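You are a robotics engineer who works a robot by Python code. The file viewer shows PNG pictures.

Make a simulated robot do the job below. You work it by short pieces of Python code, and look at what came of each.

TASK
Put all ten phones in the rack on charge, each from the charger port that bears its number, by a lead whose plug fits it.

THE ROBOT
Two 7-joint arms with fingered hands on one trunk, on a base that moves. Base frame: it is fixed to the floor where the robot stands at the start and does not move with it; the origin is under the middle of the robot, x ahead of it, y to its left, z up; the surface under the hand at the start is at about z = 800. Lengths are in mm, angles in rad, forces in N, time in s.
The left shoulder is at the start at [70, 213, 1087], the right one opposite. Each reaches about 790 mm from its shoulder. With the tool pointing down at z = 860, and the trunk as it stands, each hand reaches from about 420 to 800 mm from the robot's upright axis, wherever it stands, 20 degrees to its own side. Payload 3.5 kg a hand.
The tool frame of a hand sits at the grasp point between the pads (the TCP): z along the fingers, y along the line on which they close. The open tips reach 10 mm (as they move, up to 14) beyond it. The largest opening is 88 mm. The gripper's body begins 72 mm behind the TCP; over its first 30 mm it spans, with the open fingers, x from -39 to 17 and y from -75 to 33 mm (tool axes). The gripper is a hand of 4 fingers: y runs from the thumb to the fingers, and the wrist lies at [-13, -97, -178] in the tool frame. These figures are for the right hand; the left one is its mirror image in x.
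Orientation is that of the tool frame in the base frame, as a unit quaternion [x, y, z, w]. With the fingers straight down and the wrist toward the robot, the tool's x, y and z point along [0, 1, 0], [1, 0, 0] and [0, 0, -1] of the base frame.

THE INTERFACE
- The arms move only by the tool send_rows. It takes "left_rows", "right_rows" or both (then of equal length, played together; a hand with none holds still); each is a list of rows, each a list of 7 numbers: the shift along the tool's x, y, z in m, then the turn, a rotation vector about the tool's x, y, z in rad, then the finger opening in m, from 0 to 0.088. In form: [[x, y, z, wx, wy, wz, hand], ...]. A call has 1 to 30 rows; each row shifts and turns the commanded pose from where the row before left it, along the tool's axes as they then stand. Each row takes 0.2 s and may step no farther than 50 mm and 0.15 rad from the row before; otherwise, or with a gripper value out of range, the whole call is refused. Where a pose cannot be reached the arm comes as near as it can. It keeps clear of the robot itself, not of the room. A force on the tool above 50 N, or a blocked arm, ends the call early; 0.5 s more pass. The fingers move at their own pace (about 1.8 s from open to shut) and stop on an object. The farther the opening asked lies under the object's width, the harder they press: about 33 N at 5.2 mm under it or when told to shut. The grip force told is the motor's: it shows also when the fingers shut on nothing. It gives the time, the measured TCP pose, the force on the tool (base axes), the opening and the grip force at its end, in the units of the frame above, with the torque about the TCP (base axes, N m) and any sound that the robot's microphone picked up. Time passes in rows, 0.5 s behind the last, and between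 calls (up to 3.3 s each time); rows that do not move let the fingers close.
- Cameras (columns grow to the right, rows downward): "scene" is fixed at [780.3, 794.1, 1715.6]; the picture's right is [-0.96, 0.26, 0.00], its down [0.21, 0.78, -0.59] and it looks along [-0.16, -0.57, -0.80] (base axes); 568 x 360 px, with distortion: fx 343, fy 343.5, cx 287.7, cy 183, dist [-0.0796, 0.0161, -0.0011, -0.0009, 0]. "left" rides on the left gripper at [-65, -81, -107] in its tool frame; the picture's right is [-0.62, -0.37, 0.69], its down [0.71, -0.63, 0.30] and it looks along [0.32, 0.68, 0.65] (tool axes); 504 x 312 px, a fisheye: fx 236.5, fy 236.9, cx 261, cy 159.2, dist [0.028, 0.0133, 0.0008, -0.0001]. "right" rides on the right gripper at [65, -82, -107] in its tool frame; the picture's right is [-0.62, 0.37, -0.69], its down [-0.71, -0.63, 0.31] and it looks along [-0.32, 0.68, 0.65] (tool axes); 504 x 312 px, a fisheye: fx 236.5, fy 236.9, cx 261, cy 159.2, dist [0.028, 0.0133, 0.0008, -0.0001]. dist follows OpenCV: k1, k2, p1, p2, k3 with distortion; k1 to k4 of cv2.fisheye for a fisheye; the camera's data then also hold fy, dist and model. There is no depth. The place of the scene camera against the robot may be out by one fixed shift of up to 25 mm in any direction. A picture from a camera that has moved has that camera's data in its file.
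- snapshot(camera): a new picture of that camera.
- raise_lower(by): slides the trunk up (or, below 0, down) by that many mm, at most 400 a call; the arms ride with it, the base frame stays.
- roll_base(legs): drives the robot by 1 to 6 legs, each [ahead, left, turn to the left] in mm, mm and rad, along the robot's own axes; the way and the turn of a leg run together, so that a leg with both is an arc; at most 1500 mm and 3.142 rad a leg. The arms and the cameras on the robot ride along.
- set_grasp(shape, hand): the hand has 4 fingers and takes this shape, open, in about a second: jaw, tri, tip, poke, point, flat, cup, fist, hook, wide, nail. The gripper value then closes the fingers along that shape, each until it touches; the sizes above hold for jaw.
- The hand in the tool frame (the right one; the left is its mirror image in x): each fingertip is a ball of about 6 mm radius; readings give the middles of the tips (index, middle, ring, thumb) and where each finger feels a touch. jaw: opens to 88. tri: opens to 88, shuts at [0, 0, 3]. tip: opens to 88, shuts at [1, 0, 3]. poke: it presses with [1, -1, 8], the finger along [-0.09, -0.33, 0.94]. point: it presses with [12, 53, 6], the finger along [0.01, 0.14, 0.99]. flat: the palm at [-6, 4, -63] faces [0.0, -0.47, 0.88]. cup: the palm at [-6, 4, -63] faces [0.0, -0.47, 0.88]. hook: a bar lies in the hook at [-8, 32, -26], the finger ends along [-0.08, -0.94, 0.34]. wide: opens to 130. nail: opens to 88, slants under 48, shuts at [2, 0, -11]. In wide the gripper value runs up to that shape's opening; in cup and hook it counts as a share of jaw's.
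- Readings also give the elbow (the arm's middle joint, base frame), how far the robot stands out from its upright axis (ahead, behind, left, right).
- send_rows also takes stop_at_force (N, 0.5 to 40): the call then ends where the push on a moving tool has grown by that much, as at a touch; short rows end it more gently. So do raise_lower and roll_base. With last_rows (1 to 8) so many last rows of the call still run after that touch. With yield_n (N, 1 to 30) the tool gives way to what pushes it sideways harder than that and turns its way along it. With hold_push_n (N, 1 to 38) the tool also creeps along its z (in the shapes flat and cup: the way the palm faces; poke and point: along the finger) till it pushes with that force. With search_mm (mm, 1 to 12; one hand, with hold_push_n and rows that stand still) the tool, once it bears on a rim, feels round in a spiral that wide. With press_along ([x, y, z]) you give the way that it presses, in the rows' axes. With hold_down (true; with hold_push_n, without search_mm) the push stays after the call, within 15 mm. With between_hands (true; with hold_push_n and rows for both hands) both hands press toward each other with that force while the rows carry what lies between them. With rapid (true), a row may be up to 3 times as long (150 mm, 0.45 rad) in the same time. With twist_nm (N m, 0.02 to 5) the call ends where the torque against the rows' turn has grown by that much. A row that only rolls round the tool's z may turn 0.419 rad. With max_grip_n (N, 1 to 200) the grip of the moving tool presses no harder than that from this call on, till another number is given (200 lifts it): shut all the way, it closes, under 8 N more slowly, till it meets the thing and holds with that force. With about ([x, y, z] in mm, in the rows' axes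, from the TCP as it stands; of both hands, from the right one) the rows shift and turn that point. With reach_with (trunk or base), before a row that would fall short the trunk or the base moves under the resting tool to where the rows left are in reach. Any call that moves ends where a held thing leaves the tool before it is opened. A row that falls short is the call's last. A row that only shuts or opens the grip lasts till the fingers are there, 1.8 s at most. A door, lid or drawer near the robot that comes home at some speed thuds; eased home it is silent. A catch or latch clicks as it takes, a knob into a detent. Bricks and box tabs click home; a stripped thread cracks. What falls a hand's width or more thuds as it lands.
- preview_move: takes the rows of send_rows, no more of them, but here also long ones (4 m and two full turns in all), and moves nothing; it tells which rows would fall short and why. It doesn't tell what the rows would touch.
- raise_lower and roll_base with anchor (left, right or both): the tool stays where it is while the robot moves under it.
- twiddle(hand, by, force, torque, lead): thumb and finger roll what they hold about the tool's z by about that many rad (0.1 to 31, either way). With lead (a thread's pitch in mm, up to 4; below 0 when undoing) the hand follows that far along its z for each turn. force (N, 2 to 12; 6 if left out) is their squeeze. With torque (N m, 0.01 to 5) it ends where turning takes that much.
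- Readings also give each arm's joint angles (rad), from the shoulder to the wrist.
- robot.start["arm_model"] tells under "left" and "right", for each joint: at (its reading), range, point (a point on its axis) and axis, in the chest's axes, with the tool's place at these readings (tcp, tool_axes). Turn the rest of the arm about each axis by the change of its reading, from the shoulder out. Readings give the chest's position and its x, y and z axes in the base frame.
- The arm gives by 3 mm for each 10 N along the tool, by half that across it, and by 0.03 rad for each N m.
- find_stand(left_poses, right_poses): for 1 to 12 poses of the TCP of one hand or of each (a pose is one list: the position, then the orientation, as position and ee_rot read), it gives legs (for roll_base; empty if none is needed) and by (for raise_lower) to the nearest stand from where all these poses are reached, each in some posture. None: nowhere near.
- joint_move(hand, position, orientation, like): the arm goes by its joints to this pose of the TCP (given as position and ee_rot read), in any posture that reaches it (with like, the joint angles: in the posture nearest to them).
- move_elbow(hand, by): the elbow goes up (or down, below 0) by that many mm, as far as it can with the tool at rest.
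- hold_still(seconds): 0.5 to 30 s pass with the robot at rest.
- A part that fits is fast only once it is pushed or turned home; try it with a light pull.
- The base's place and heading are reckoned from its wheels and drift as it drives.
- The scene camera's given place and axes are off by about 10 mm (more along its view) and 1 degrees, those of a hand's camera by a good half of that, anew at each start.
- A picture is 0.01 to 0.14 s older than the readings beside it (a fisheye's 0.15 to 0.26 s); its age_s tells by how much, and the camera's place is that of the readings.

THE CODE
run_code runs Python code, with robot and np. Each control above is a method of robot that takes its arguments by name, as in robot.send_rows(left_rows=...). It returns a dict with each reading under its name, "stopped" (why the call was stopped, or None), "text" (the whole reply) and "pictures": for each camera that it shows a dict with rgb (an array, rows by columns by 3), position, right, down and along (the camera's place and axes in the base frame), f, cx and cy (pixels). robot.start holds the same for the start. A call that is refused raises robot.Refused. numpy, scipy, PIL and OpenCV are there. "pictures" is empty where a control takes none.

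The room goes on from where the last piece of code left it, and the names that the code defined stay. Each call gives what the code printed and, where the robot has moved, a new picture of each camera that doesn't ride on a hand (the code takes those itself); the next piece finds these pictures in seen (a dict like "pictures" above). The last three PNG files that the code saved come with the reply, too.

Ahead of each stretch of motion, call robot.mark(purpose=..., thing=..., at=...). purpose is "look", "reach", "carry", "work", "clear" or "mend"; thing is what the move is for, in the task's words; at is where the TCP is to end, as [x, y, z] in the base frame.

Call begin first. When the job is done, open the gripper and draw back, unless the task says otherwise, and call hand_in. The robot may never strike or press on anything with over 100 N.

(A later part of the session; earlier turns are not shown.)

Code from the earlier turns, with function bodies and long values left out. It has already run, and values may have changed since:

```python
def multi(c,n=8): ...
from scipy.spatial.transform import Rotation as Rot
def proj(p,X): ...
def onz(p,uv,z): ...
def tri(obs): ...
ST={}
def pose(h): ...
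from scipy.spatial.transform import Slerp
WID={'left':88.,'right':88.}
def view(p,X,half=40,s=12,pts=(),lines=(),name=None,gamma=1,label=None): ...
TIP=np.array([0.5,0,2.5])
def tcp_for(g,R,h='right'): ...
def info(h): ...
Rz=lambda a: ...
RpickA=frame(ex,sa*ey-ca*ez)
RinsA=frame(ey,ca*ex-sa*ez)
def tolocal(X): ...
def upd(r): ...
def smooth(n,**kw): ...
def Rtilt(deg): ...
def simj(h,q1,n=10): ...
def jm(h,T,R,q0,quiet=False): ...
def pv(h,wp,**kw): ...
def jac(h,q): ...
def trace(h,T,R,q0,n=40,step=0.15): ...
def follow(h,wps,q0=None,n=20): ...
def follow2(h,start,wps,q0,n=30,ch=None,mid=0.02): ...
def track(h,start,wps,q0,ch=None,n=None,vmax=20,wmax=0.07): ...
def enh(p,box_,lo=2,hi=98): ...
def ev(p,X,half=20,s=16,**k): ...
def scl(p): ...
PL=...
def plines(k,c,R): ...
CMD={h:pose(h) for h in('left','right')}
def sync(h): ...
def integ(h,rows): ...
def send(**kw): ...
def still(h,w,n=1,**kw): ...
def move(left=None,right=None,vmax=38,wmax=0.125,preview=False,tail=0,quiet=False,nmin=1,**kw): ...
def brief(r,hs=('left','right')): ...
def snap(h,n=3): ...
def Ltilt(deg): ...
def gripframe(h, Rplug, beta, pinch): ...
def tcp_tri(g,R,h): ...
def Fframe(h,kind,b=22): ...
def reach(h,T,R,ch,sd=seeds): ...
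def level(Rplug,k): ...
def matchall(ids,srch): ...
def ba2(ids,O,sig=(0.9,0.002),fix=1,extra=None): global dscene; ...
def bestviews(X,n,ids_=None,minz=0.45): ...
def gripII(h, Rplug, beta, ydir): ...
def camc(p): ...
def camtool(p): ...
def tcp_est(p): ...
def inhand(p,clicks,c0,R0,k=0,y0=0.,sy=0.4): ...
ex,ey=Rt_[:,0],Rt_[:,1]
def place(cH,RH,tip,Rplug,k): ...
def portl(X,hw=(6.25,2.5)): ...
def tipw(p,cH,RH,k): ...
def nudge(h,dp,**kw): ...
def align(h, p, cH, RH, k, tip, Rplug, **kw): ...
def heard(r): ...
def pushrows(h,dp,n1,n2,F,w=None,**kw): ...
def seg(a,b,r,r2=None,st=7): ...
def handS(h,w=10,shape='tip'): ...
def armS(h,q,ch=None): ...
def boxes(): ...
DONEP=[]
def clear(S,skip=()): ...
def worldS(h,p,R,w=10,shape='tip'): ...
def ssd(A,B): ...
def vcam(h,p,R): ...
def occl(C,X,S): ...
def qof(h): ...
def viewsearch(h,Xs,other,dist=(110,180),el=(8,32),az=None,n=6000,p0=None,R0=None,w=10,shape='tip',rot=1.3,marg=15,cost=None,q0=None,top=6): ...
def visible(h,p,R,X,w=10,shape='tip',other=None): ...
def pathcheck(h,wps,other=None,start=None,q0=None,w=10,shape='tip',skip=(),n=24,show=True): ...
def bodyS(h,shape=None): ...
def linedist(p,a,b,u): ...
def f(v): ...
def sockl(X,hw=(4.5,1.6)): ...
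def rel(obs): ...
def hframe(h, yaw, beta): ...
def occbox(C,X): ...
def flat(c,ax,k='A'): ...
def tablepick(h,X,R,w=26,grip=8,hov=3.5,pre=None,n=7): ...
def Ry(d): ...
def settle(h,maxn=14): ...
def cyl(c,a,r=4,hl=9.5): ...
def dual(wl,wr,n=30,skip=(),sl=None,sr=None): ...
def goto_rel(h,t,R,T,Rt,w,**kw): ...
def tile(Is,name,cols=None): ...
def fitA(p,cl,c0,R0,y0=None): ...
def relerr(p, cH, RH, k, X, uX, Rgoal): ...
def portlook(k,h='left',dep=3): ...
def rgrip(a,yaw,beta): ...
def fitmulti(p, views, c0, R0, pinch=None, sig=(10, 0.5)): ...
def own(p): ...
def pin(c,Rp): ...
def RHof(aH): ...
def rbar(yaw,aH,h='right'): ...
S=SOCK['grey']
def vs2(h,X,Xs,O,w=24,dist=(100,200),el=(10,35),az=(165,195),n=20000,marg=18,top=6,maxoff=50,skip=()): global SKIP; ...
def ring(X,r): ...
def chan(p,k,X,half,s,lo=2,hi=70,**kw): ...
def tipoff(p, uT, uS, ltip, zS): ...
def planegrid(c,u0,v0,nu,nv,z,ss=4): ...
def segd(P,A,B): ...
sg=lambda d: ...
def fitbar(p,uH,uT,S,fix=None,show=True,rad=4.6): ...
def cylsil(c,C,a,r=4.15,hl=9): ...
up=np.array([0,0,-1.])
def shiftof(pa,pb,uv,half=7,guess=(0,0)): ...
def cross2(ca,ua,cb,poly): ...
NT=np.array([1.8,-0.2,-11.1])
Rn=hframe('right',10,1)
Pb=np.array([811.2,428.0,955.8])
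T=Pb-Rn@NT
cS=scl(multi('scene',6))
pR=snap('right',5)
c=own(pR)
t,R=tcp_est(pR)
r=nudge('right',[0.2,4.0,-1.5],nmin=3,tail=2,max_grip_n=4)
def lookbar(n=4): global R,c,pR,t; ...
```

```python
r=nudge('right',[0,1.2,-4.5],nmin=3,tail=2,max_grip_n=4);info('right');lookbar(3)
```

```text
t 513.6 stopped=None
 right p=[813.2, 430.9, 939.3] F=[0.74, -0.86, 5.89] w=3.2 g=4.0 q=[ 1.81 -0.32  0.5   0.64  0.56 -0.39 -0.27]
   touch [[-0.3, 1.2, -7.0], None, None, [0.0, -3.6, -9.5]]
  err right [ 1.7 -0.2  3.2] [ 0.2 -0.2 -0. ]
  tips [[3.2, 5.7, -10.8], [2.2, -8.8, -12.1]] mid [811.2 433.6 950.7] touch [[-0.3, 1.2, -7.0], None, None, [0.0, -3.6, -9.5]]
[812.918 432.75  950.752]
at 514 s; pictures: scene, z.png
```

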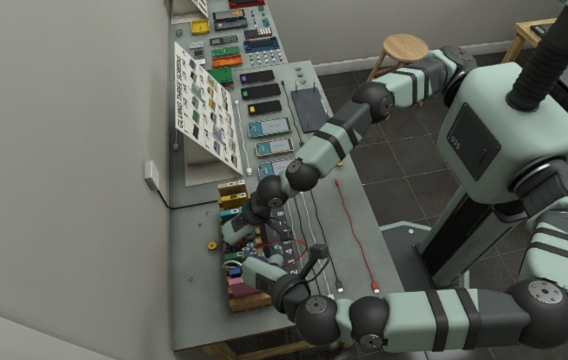

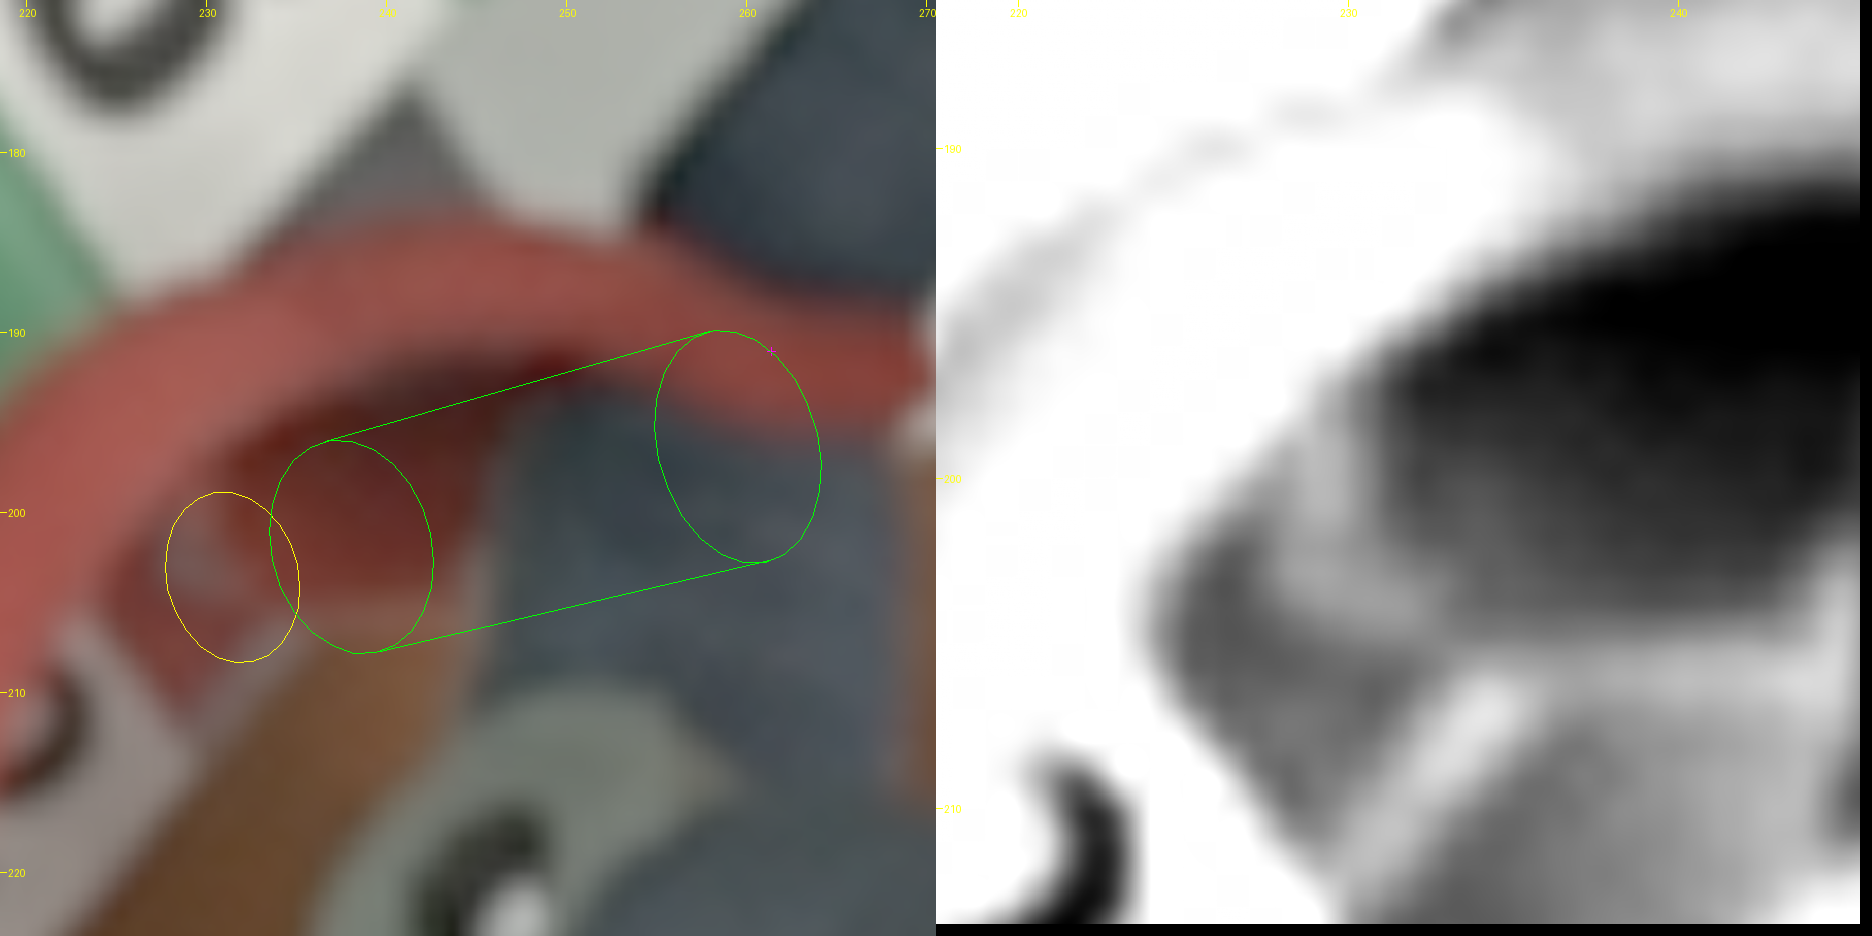

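```python
r=nudge('right',[-0.8,0,-7],nmin=4,tail=2,max_grip_n=5);info('right');lookbar(2)
```

```text
t 515.0 stopped=None
 right p=[811.4, 432.3, 935.0] F=[0.67, 0.15, 8.24] w=3.0 g=5.0 q=[ 1.8  -0.33  0.49  0.64  0.56 -0.38 -0.27]
   touch [[0.8, 1.3, -7.2], None, None, [1.5, -3.5, -8.8]]
 heard: snap
  err right [0.7 1.2 5.9] [ 0.3 -0.3  0.1]
  tips [[3.7, 5.4, -10.8], [2.2, -8.8, -12.1]] mid [809.2 435.2 946.4] touch [[0.8, 1.3, -7.2], None, None, [1.5, -3.5, -8.8]]
[810.852 434.428 946.536]
at 515 s; pictures: scene, z.png
```

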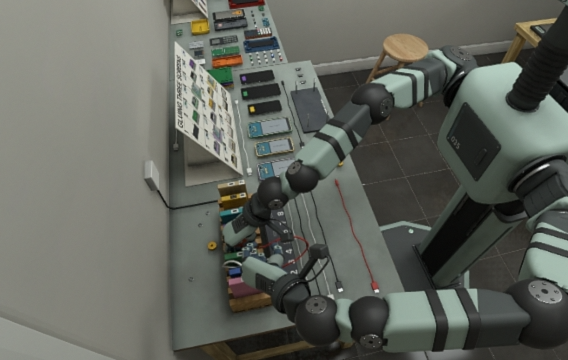

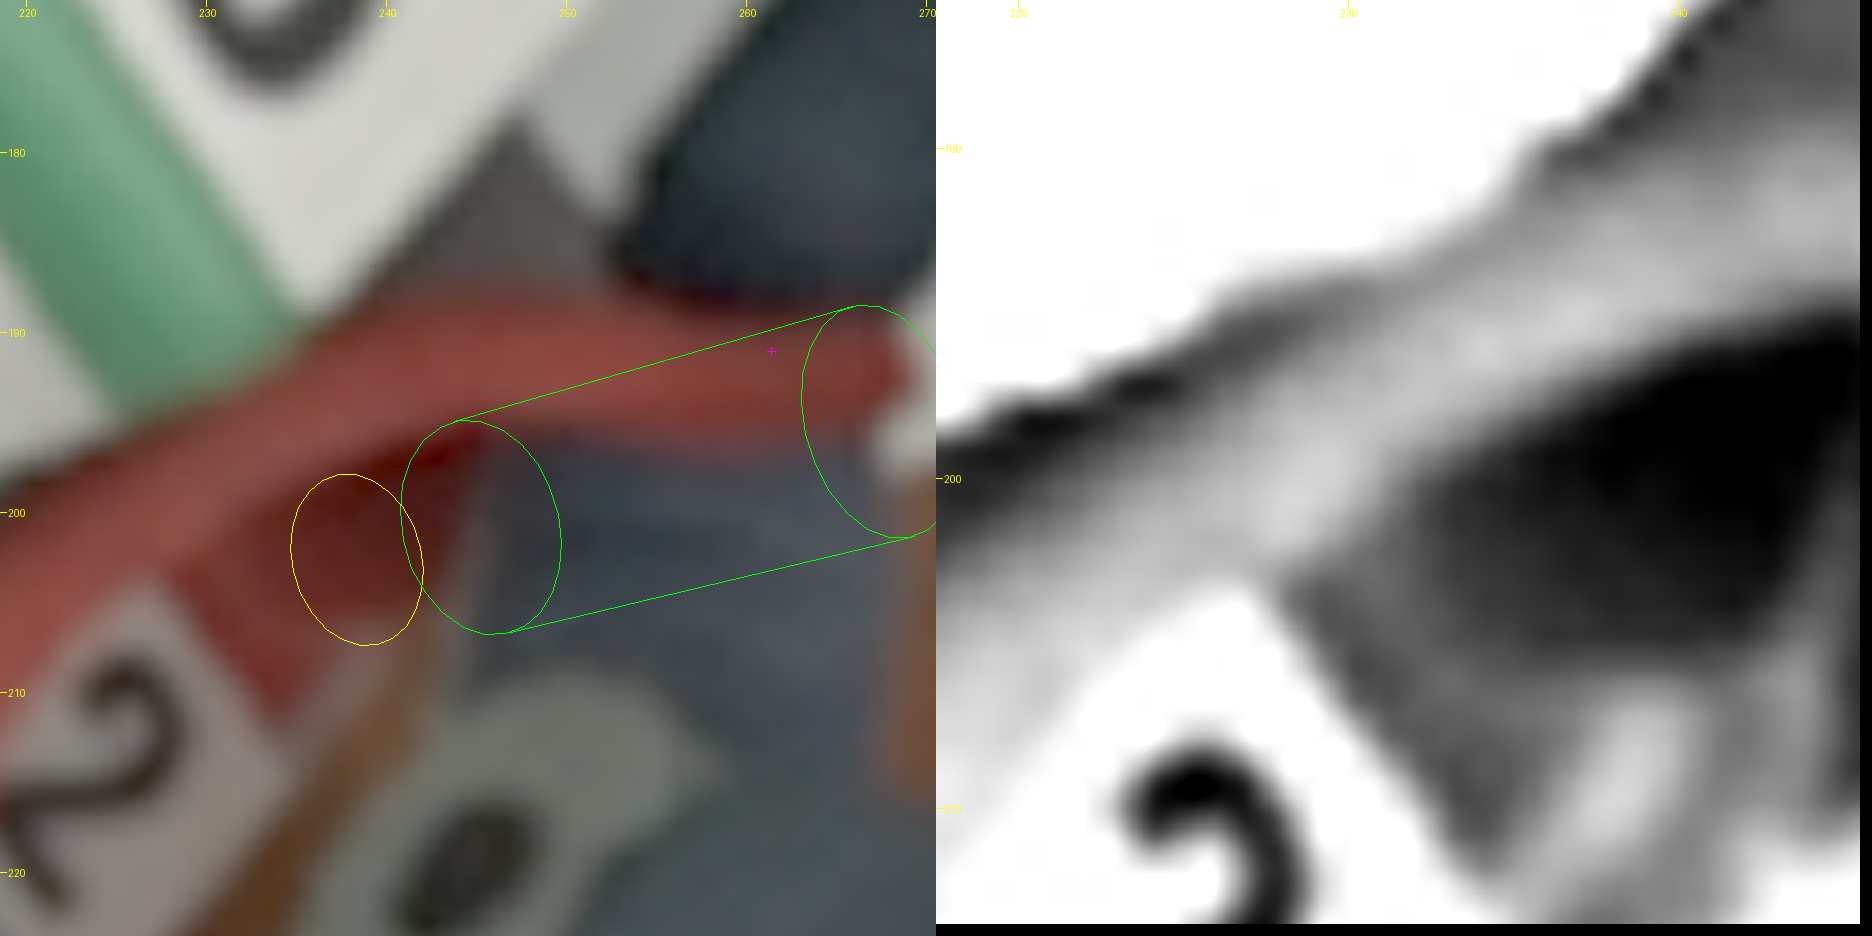

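```python
DONEP.append('grey');PL['R']={'b':(4,10,4),'m':(1.4,8,1.4)}
A6=np.array([488.5,567,804.]);GA=A6-ey*3.5
p0,R0=CMD['right'];Tp=tcp_for(GA*[1,1,0]+[0,0,835],RpickA,'right')
def slerp(Ra,Rb,u): return Slerp([0,1],Rot.from_matrix([Ra,Rb]))(u).as_matrix()
st=(pose('right')[0]+[0,0,50],R0)
wr=[(np.array([770,400,1050.]),slerp(R0,RpickA,0.15),40),(np.array([610,420,1030.]),slerp(R0,RpickA,0.7),30),(np.array([520,530,900.]),RpickA,26),(Tp,RpickA,26)]
Tq=pathcheck('right',wr,bodyS('left'),start=st)
print(np.round(Tq[::4,:7],2))
qp=Tq[-1,:7]
for P in ([640,360,1200],[640,380,1230],[620,420,1230],[660,330,1230]):
  for u in (0,0.3):
    Rh=slerp(RpickA,RinsA,u);print(P,u,end=' ');pathcheck('right',[(np.array([560,480,1000.]),RpickA,0),(np.array(P,float),Rh,0)],bodyS('left'),start=(Tp,RpickA),q0=qp)
```

```text
right rows 14 hand (np.float64(16.9), 'green', np.float64(0.0)) arm (np.float64(86.0), 'table') other 22 ikerr 0.2 margin 0.07 [ 1.66 -0.18  0.83  1.95  0.4   1.08  0.5 ]
[[ 1.89 -0.34  0.5   0.62  0.59 -0.49 -0.28]
 [ 2.17 -0.06  0.72  1.13  0.62 -0.31 -0.23]
 [ 2.27  0.17  0.85  1.62  0.59 -0.03 -0.01]
 [ 2.3   0.34  0.91  2.01  0.55  0.24  0.21]
 [ 2.18  0.27  0.93  2.14  0.51  0.51  0.36]
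 [ 2.    0.11  0.92  2.14  0.48  0.78  0.47]
 [ 1.8  -0.06  0.89  2.06  0.43  0.99  0.5 ]]
[640, 360, 1200] 0 right rows 12 hand (np.float64(28.3), 'table', np.float64(0.0)) arm (np.float64(86.0), 'table') other 154 ikerr 0.0 margin 0.22 [ 2.53  0.69  1.01  1.93  0.57 -0.13  0.21]
[640, 360, 1200] 0.3 right rows 12 hand (np.float64(28.3), 'table', np.float64(0.0)) arm (np.float64(86.0), 'table') other 150 ikerr 0.0 margin 0.22 [ 2.59  0.62  0.95  1.9   0.49 -0.16 -0.37]
[640, 380, 1230] 0 right rows 12 hand (np.float64(28.3), 'table', np.float64(0.0)) arm (np.float64(86.0), 'table') other 148 ikerr 0.0 margin 0.22 [ 2.55  0.61  1.06  1.85  0.6  -0.19  0.26]
[640, 380, 1230] 0.3 right rows 12 hand (np.float64(28.3), 'table', np.float64(0.0)) arm (np.float64(86.0), 'table') other 146 ikerr 0.0 margin 0.22 [ 2.61  0.55  0.99  1.82  0.52 -0.22 -0.32]
[620, 420, 1230] 0 right rows 12 hand (np.float64(28.3), 'table', np.float64(0.0)) arm (np.float64(86.0), 'table') other 145 ikerr 0.0 margin 0.22 [ 2.56  0.53  1.12  1.89  0.63 -0.14  0.37]
[620, 420, 1230] 0.3 right rows 12 hand (np.float64(28.3), 'table', np.float64(0.0)) arm (np.float64(86.0), 'table') other 143 ikerr 0.0 margin 0.22 [ 2.62  0.47  1.05  1.85  0.55 -0.17 -0.21]
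[660, 330, 1230] 0 right rows 13 hand (np.float64(28.3), 'table', np.float64(0.0)) arm (np.float64(86.0), 'table') other 154 ikerr 0.0 margin 0.22 [ 2.56  0.71  0.99  1.79  0.58 -0.28  0.12]
[660, 330, 1230] 0.3 right rows 13 hand (np.float64(28.3), 'table', np.float64(0.0)) arm (np.float64(86.0), 'table') other 151 ikerr 0.0 margin 0.22 [ 2.61  0.65  0.92  1.77  0.5  -0.3  -0.45]
at 515 s; pictures: none, as the robot has not moved
```

```python
RpA=Rtilt(41)
robot.mark(purpose='clear',thing='barrel plug in phone 2',at=[811,431,995])
p0,R0=CMD['right']
r=move(right=[(p0+[0,0,7],R0,16),(p0+[0,-1,16],R0,26)],nmin=3,quiet=True)
r=move(right=(p0+[0,-3,62],R0,34),nmin=3,quiet=True)
pG=snap('right',3)
r=upd(robot.set_grasp(shape='tip',hand='right'));WID['right']=88
Tp=tcp_for(GA*[1,1,0]+[0,0,832],RpA,'right')
wr=[(np.array([770,400,1050.]),slerp(R0,RpA,0.15),60),(np.array([610,420,1030.]),slerp(R0,RpA,0.7),30),(np.array([515,535,895.]),RpA,26),(Tp,RpA,26)]
robot.mark(purpose='reach',thing='A plug of the red lead for phone 5',at=list(map(float,Tp)))
r=smooth(24,right=wr)
pR=snap('right',4);c=own(pR);cA,RA=flat(A6,ey)
tile([view(own(pG),S+[0,0,10],40,11,gamma=0.6),ev(c,A6,30,15,lines=plines('A',cA,RA))],'z.png',2)
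```

```text
t 524.2 stopped=None
 right p=[488.2, 562.4, 834.5] F=[-0.1, -1.2, 0.9] w=28.6 g=0.1 q=[ 1.68 -0.22  0.88  1.94  0.58  1.04  0.61]
  err right [-0.1  0.9  0.9] [-0.1 -0.   0.1]
at 524 s; pictures: scene, z.png
```

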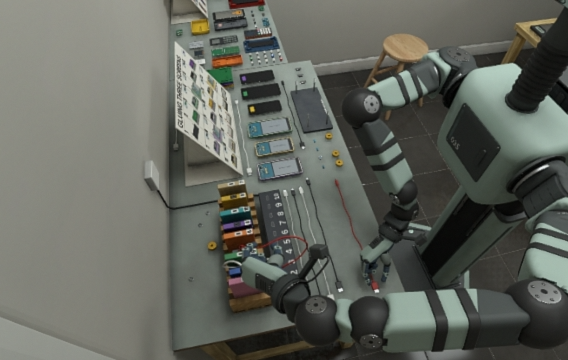

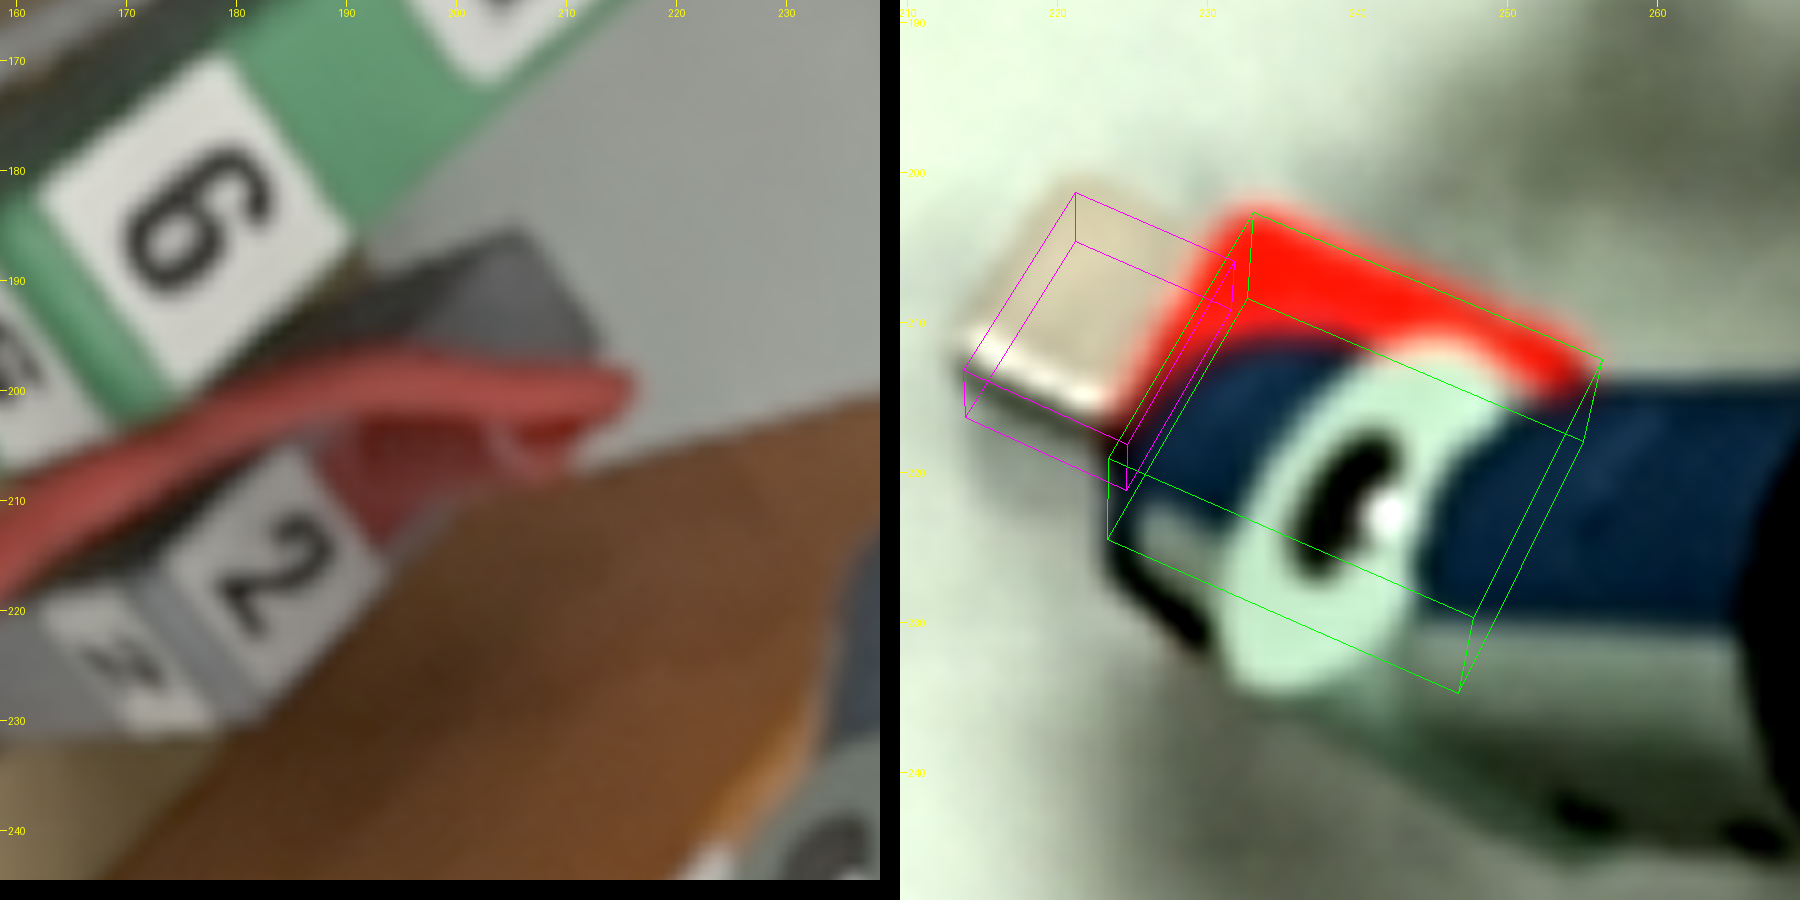

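```python
def shiftw(c,X,du):
    X=np.array(X,float);return onz(c,proj(c,X)+np.array(du),X[2])-X
dA=shiftw(c,A6+[0,0,4],(-0.5,-1.3));print(dA)
t,R=tcp_est(pR);bias=CMD['right'][0]-t;print(bias)
GA=A6+dA-ey*2.5
robot.mark(purpose='reach',thing='A plug of the red lead for phone 5',at=list(map(float,GA+[0,0,4])))
def pickA(h,G,R,w=26,grip=9,bias=0):
    T=tcp_for(G*[1,1,0]+[0,0,809.5],R,h)+bias*np.array([1,1,0])
    move(**{h:(T,R,w)},nmin=4,quiet=True)
    r=nudge(h,[0,0,-5.5],stop_at_force=1.5,nmin=3,quiet=True);print(r['stopped'])
    p=snap(h,2);info(h)
    r=still(h,0,1,max_grip_n=grip);brief(r,[h]);info(h);return p
p1=pickA('right',GA,RpA,bias=bias*0.5)
pR=snap('right',3);c=own(pR);cA,RA=flat(A6+dA,ey)
tile([ev(own(p1),A6,30,15,lines=plines('A',cA,RA)),ev(c,A6,30,15,lines=plines('A',cA,RA))],'z.png',2)
```

```text
[0.871 0.751 0.   ]
[-1.007 -0.254 -0.889]
t 526.5 stopped=stopped in row 3 (right hand): the force on the tool changed by as much as was asked; the commanded pose now lies on the row's line, as far along as the tool got
 right p=[488.4, 562.6, 809.4] F=[0.1, 0.4, 0.8] w=23.7 g=4.8 q=[ 1.6  -0.22  0.82  1.88  0.44  1.06  0.48]
  err right [-0.3 -0.5  3.8] [-0.  -0.1 -0.1]
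stopped in row 3 (right hand): the force on the tool changed by as much as was asked; the commanded pose now lies on the row's line, as far along as the tool got
  tips [[0.8, 14.3, 1.6], [0.0, -14.3, 1.4]] mid [488.5 563.9 808.5] touch None
t 527.1 stopped=None
 right p=[488.3, 562.4, 809.5] F=[0.13, -0.03, 0.31] w=18.5 g=8.9 q=[ 1.6  -0.22  0.82  1.88  0.44  1.06  0.48]
   touch [[0.3, 7.8, 2.8], None, None, [-0.1, -8.3, 2.2]]
  tips [[0.3, 11.7, 2.5], [1.3, -12.1, 1.4]] mid [488.2 564.3 808.6] touch [[0.3, 7.8, 2.8], None, None, [-0.1, -8.3, 2.2]]
at 527 s; pictures: scene, z.png
```

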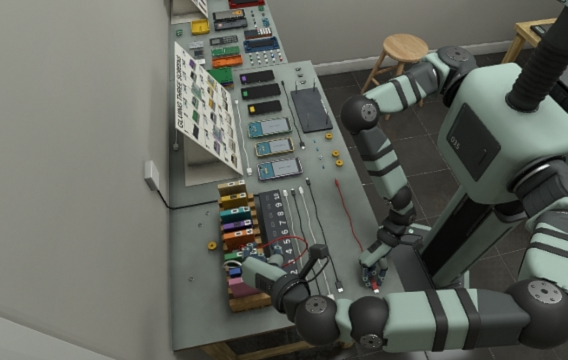

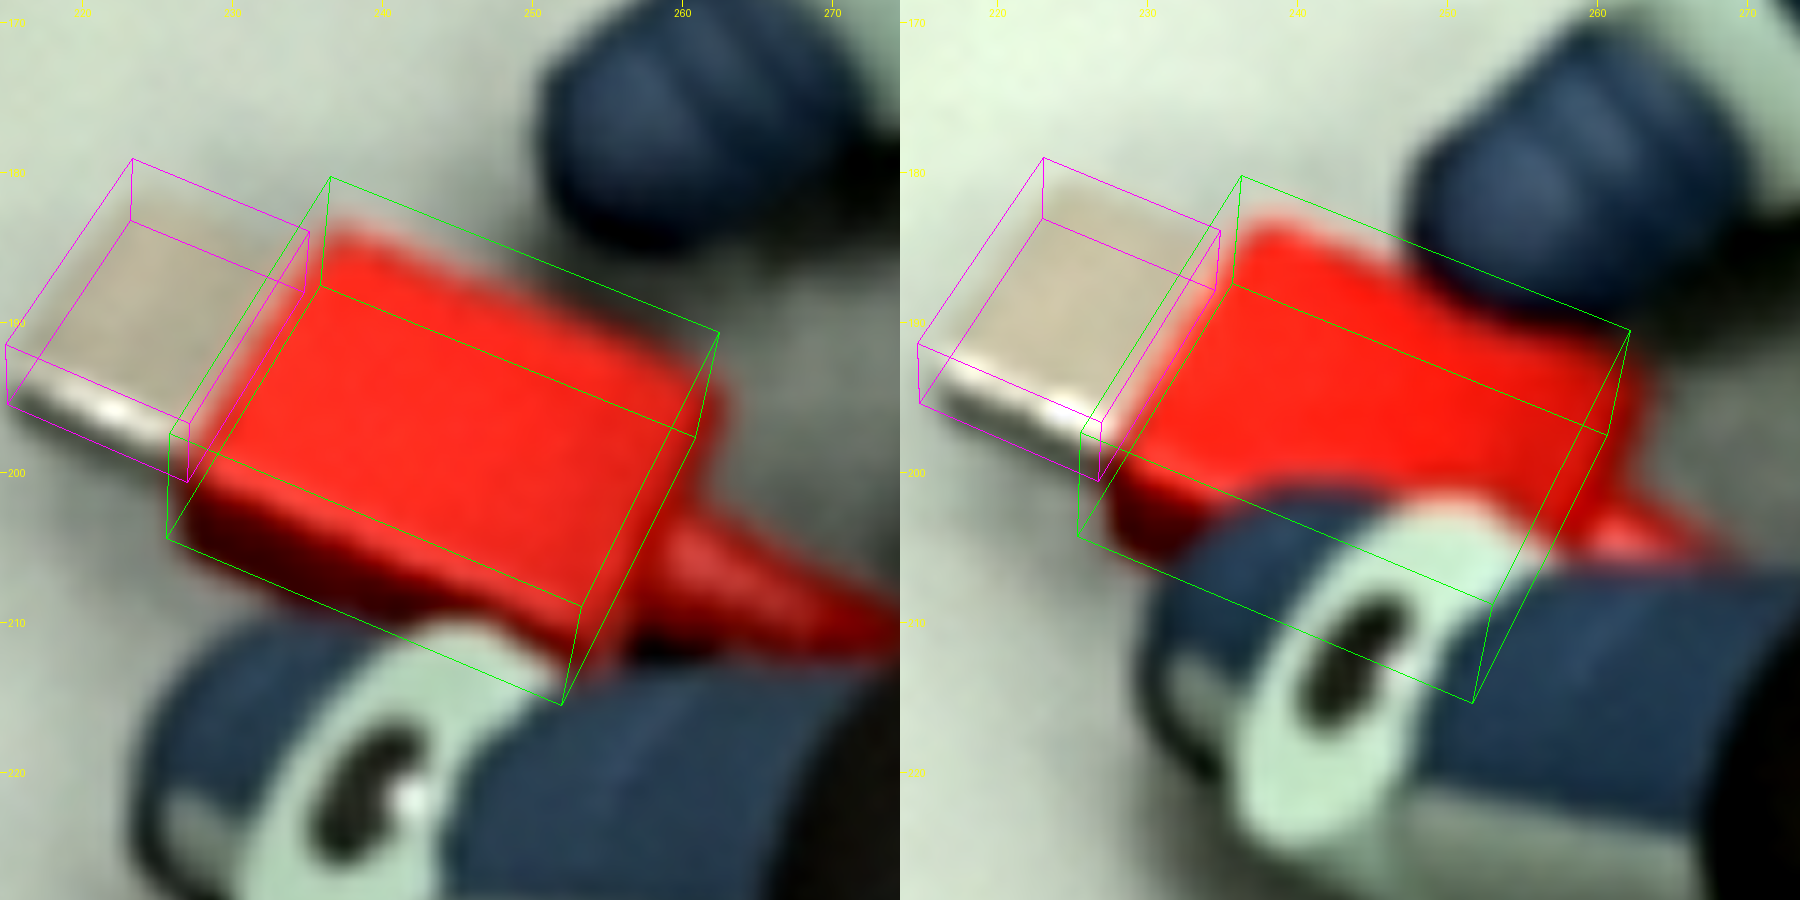

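```python
t,R=tcp_est(pR);cA,RA=flat(A6+dA,ey);cHA,RHA=R.T@(cA-t),R.T@RA
PH_=np.array([600,395,1230.]);Rh=slerp(RpA,RinsA,0.12)
HP=PH_+[3,-42,-335]
RLg=Rz(np.radians(20))@Ltilt(58);preL=HP-RLg[:,2]*60
p0,R0=CMD['right']
wr=[(p0+[0,0,25],R0,0),(np.array([535,480,1000.]),R0,0),(PH_,Rh,0)]
RL0=CMD['left'][1]
wl=[(np.array([730,620,1110.]),RL0,24),(np.array([640,610,1010.]),slerp(RL0,RLg,.5),24),(preL,RLg,24)]
T=dual(wl,wr);print(pv('right',wr),pv('left',wl))
```

```text
mutual 104 at 23; dist [411. 362. 324. 260. 202. 171. 152. 162. 196. 246. 304.]
  left clear 87.6 ('charger', 1.0) ikerr 0.0 margin 0.28 [ 1.57  0.67  0.88  2.22 -0.38  0.95 -0.44]
  right clear 1.1 ('table', 0.0) ikerr 0.0 margin 0.18 [ 2.46  0.62  1.35  1.93  0.87 -0.13  0.04]
every row is in reach every row is in reach
at 527 s; pictures: scene
```

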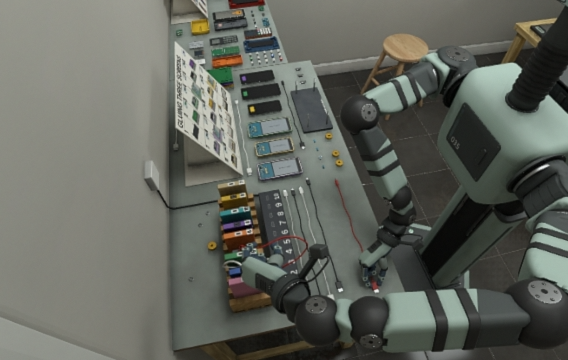

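```python
robot.mark(purpose='carry',thing='red lead for phone 5',at=list(map(float,PH_)))
r=smooth(26,left=wl,right=wr);info('right')
settle('left')
pL=snap('left',3);cL=own(pL);cS=scl(multi('scene',5));pR=snap('right',3)
tile([view(cL,HP,75,6,gamma=0.7,pts=[HP]),view(cS,HP,45,10,gamma=0.7,pts=[HP]),ev(own(pR),(240,198),30,15,lines=plines('A',*(lambda t,R:(t+R@cHA,R@RHA))(*tcp_est(pR)))),view(own(pR),(252,156),150,3)],'z.png',2)
```

```text
t 533.5 stopped=None
 left p=[587.5, 402.5, 927.3] F=[-0.8, -0.7, 0.6] w=24.0 g=0.0 q=[ 1.59  0.66  0.86  2.23 -0.38  0.96 -0.43]
 right p=[600.1, 395.7, 1231.0] F=[0.3, 0.1, -0.3] w=6.6 g=9.3 q=[ 2.5   0.62  1.3   1.94  0.83 -0.14  0.06]
   touch [[-1.6, 9.8, 9.0], None, None, [-0.4, -5.3, 4.6]]
  err left [0.  1.  0.5] [0.3 0.  0. ]
  err right [0.1 0.7 1. ] [ 0.  -0.1  0.2]
  tips [[1.3, 9.1, 3.4], [1.5, -8.5, 1.8]] mid [ 600.3  398.3 1229.6] touch [[-1.6, 9.8, 9.0], None, None, [-0.4, -5.3, 4.6]]
settled after 8 8
at 537 s; pictures: scene, z.png
```

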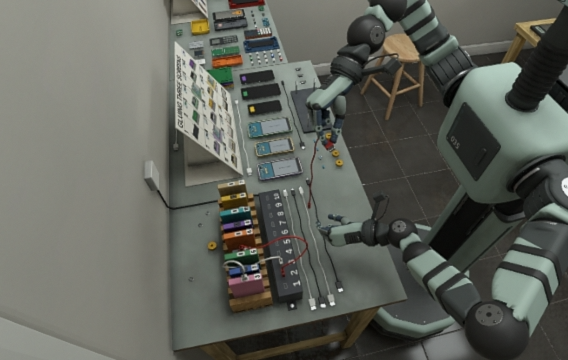

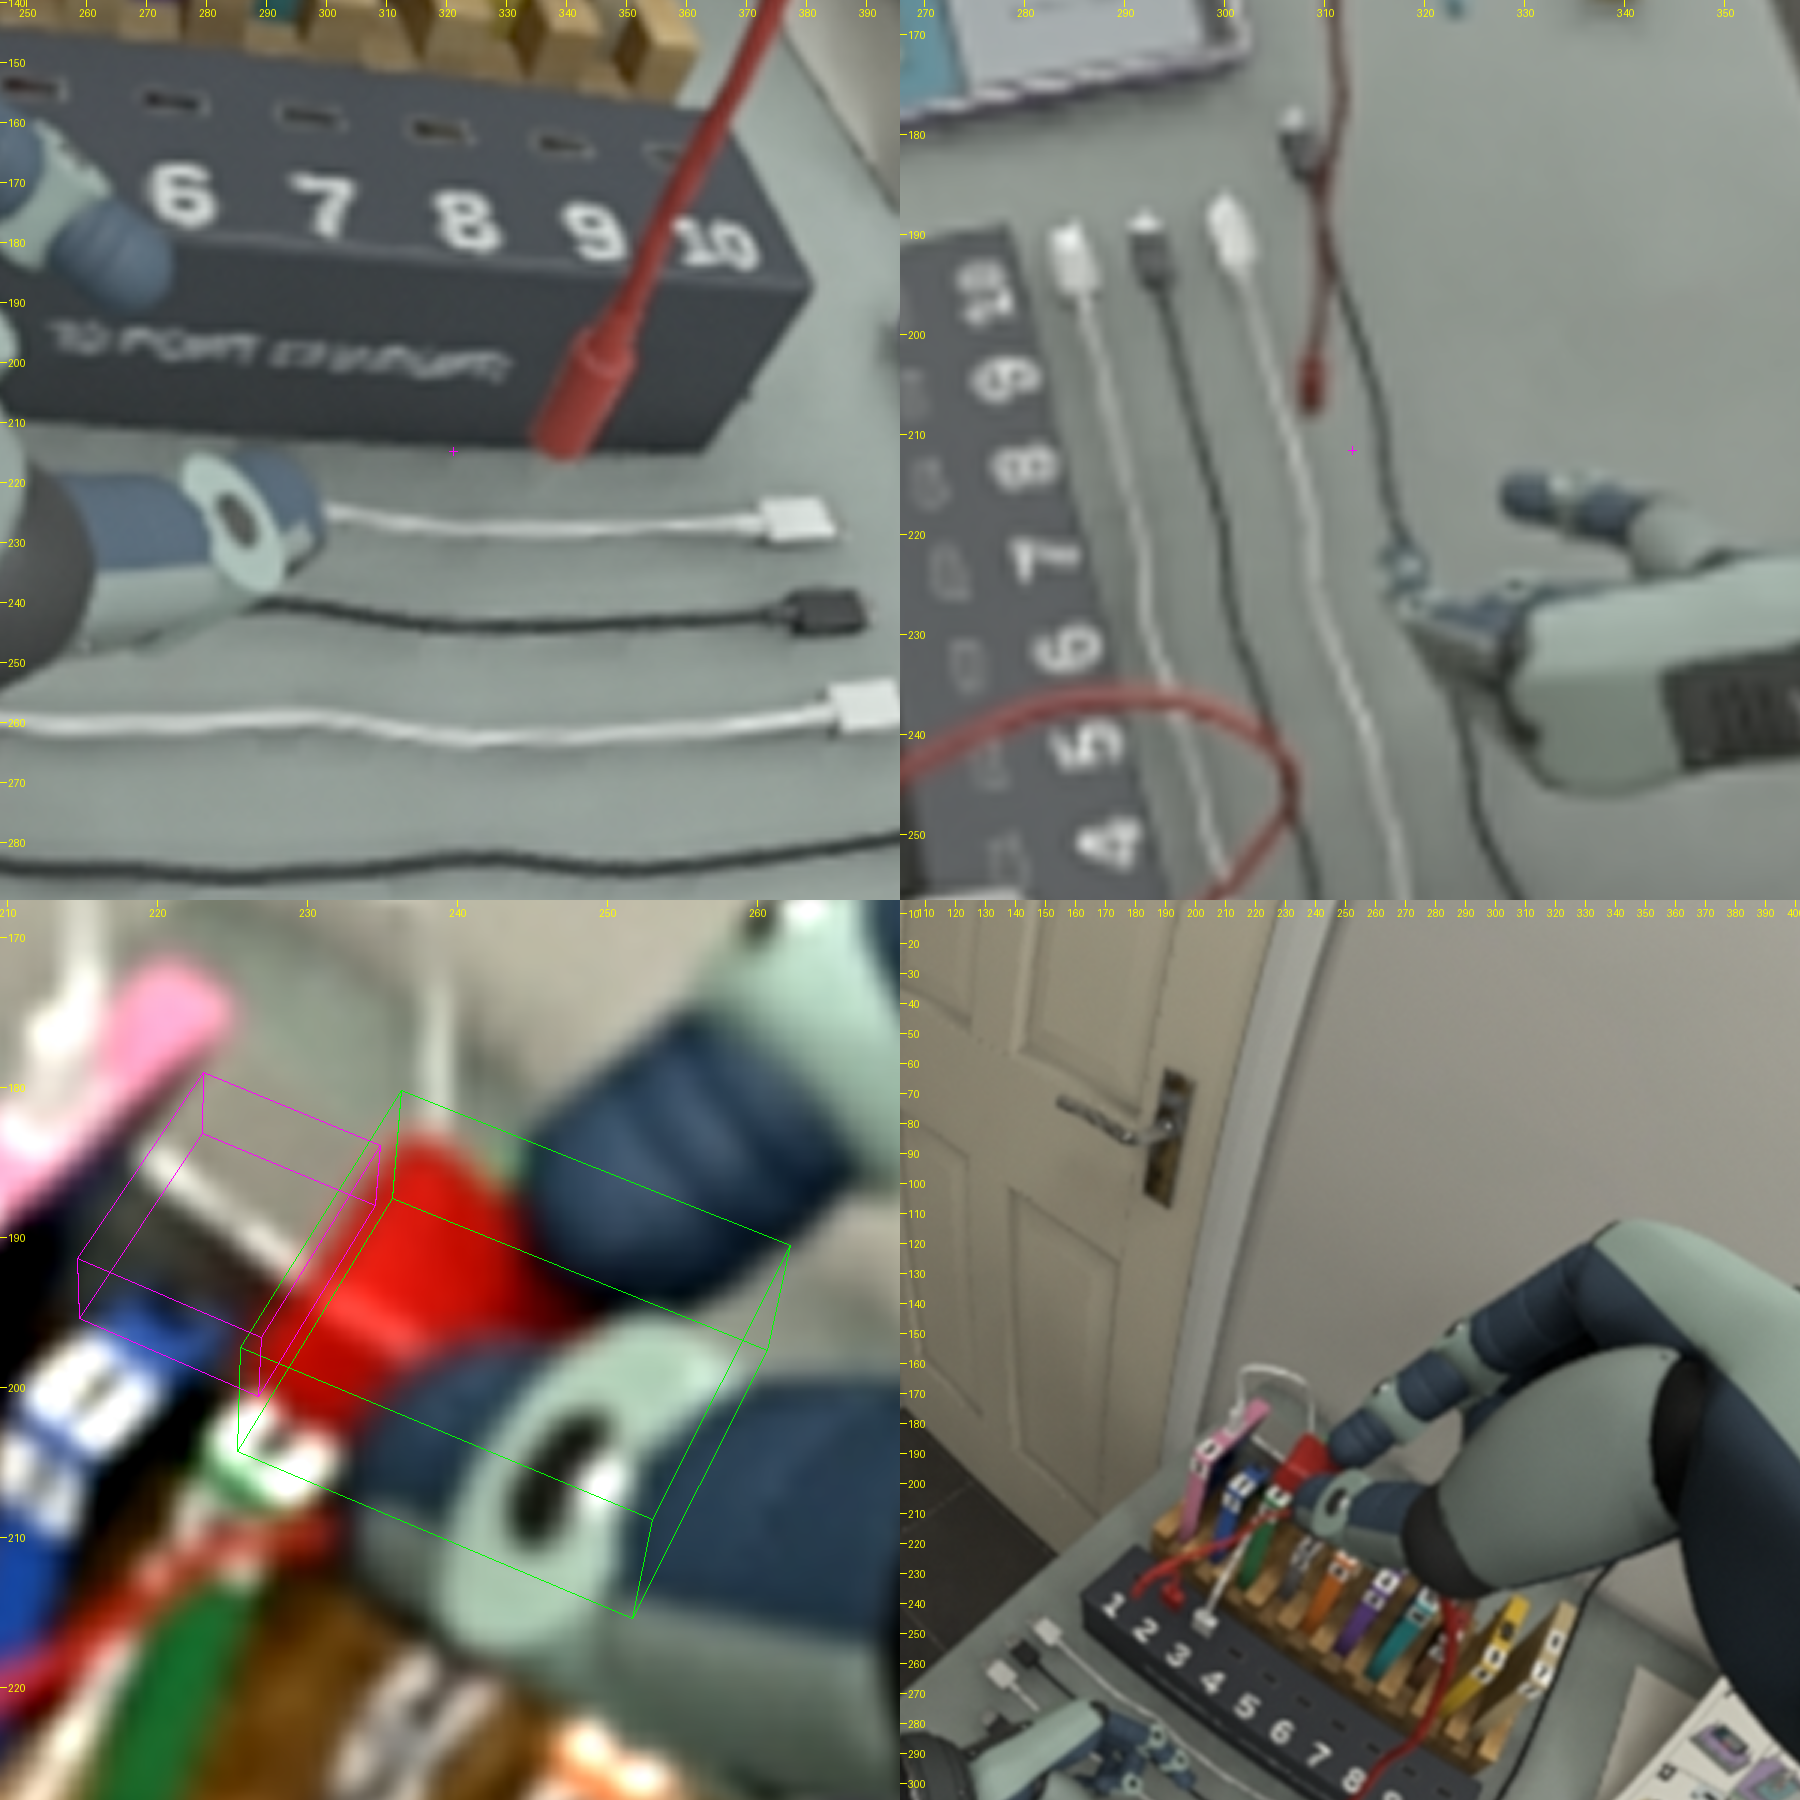

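```python
tl,Rl=tcp_est(pL);tipsL=np.array([tl+Rl@np.array(x) for x in ST['left_fingertips']])[[0,3]];print(proj(cS,tipsL))
offS=np.array([1.0,-0.3])
Xb,e1=tri([(cL,(346.3,198)),(cS,np.array((308.8,202.6))+offS)]);Xf,e2=tri([(cL,(338.3,213)),(cS,np.array((308.5,207.3))+offS)]);Xc,e3=tri([(cL,(351.5,188)),(cS,np.array((309.3,199.3))+offS)])
print(Xb,Xf,Xc,e1,e2,e3,np.linalg.norm(Xb-Xf),(Xf-Xc)/np.linalg.norm(Xf-Xc))
```

```text
[[318.159 222.884]
 [329.792 216.389]]
[606.945 334.175 913.409] [607.182 334.526 892.371] [606.027 334.043 926.865] [array([ 1.3, -0.3]), array([0. , 0.4])] [array([-0.5,  0.1]), array([-0. , -0.2])] [array([ 3.1, -0.7]), array([0., 1.])] 21.04202892804774 [ 0.033  0.014 -0.999]
at 537 s; pictures: none, as the robot has not moved
```

```python
G=Xf+[0,0,4.8];T=tcp_for(G,RLg,'left')
robot.mark(purpose='reach',thing='barrel plug of the red lead for phone 5',at=list(map(float,T)))
r=goto_rel('left',tl,Rl,T,RLg,22,nmin=6,quiet=True)
def hanglook(G,h='left',n=3):
    global pL,cL,cS,tl,Rl,tipsL
    pL=snap(h,n);cL=own(pL);cS=scl(multi('scene',6));tl,Rl=tcp_est(pL);tipsL=np.array([tl+Rl@np.array(x) for x in ST[h+'_fingertips']])[[0,3]];m=tl+Rl@(TIP*[-1 if h=='left' else 1,1,1])
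    tile([view(cL,G,32,14,gamma=0.6,pts=[m]),ev(cS,G,16,28,pts=list(tipsL)+[m])],'z.png',2);print('mid',m.round(1),proj(cL,m).round(1),proj(cS,m).round(1))
hanglook(G)
```

```text
mid [608.2 336.2 894.9] [275.2 202.6] [309.3 207. ]
at 539 s; pictures: scene, z.png
```

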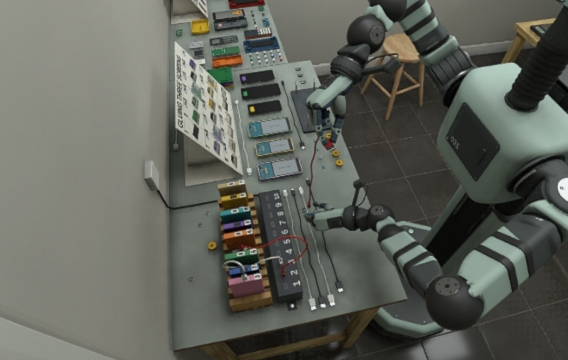

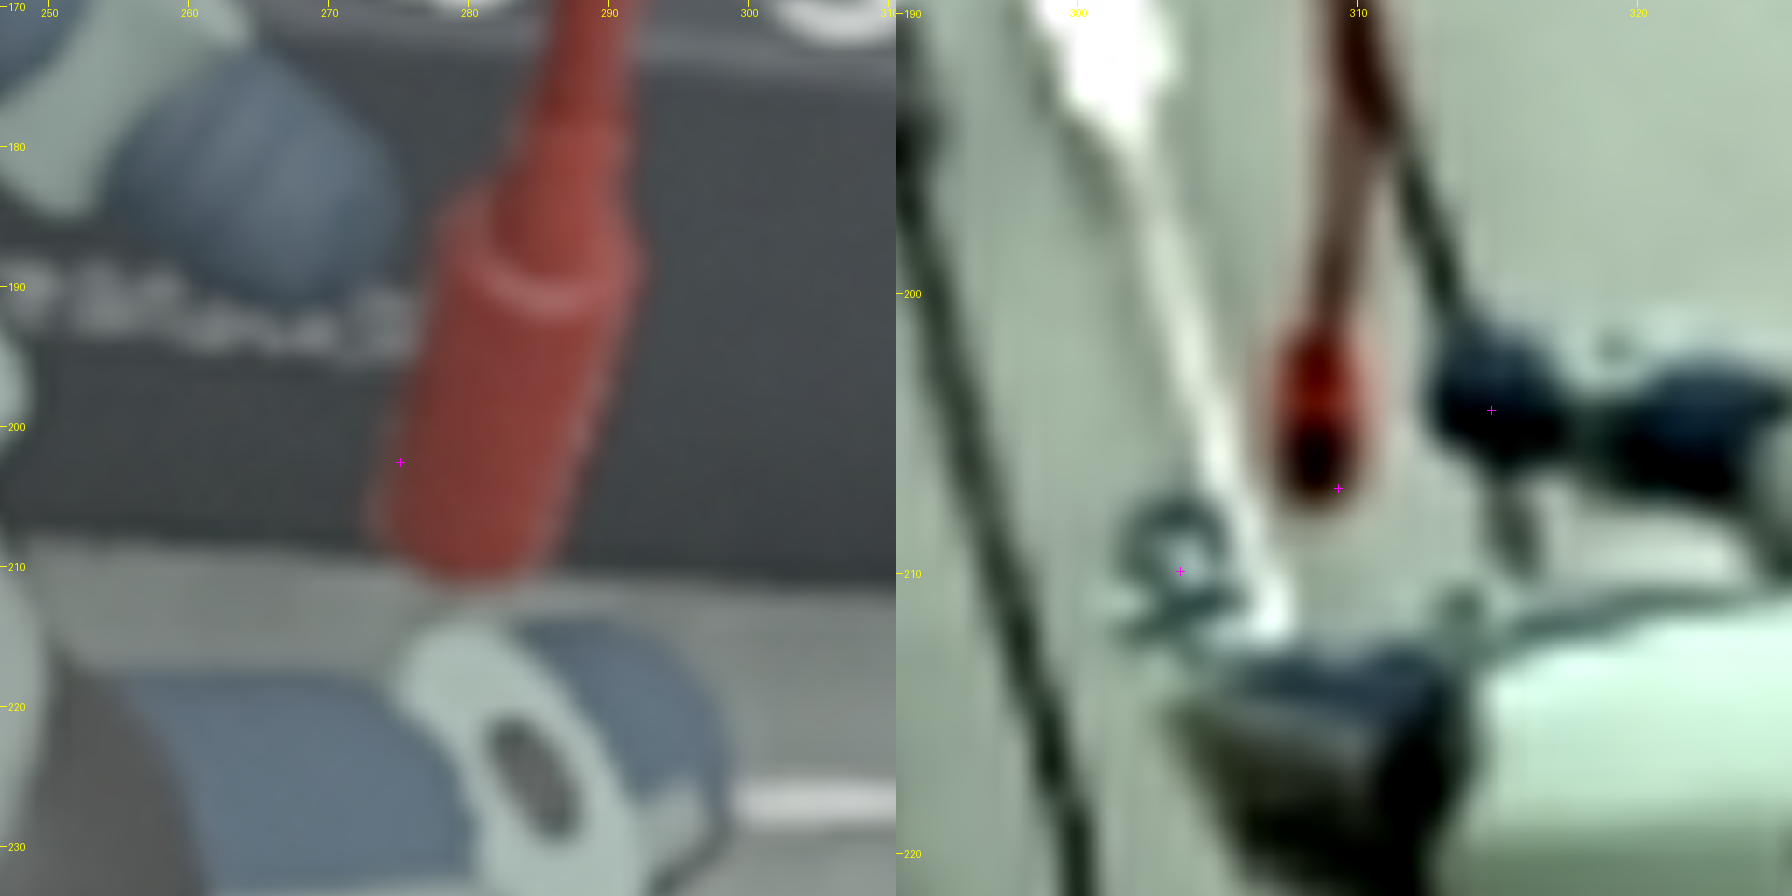

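```python
def hangtri(ub,uf,sb,sf,off,L=20):
    Xb,e1=tri([(cL,ub),(cS,np.array(sb)+off)]);Xf,e2=tri([(cL,uf),(cS,np.array(sf)+off)]);print(Xb.round(1),Xf.round(1),np.linalg.norm(Xb-Xf).round(1),e1,e2);return Xb,Xf
Xb,Xf=hangtri((285.3,187.3),(279.3,207),(308.6,202.6),(308.5,206.7),np.array([-0.1,0.5]))
G=Xf+(Xb-Xf)*0.24;m=tl+Rl@(TIP*[-1,1,1]);print(G-m,Rl.T@(G-m))
r=nudge('left',G-m,nmin=2,tail=1,quiet=True)
hanglook(G)
```

```text
[609.8 332.  908.6] [609.7 332.1 888.4] 20.2 [array([ 0.6, -0.2]), array([0. , 0.1])] [array([-0.6,  0.2]), array([-0.1, -0.1])]
[ 1.483 -4.128 -1.633] [-0.927  0.166  4.585]
mid [610.4 331.1 894.4] [275.2 202.6] [308.  205.7]
at 540 s; pictures: scene, z.png
```

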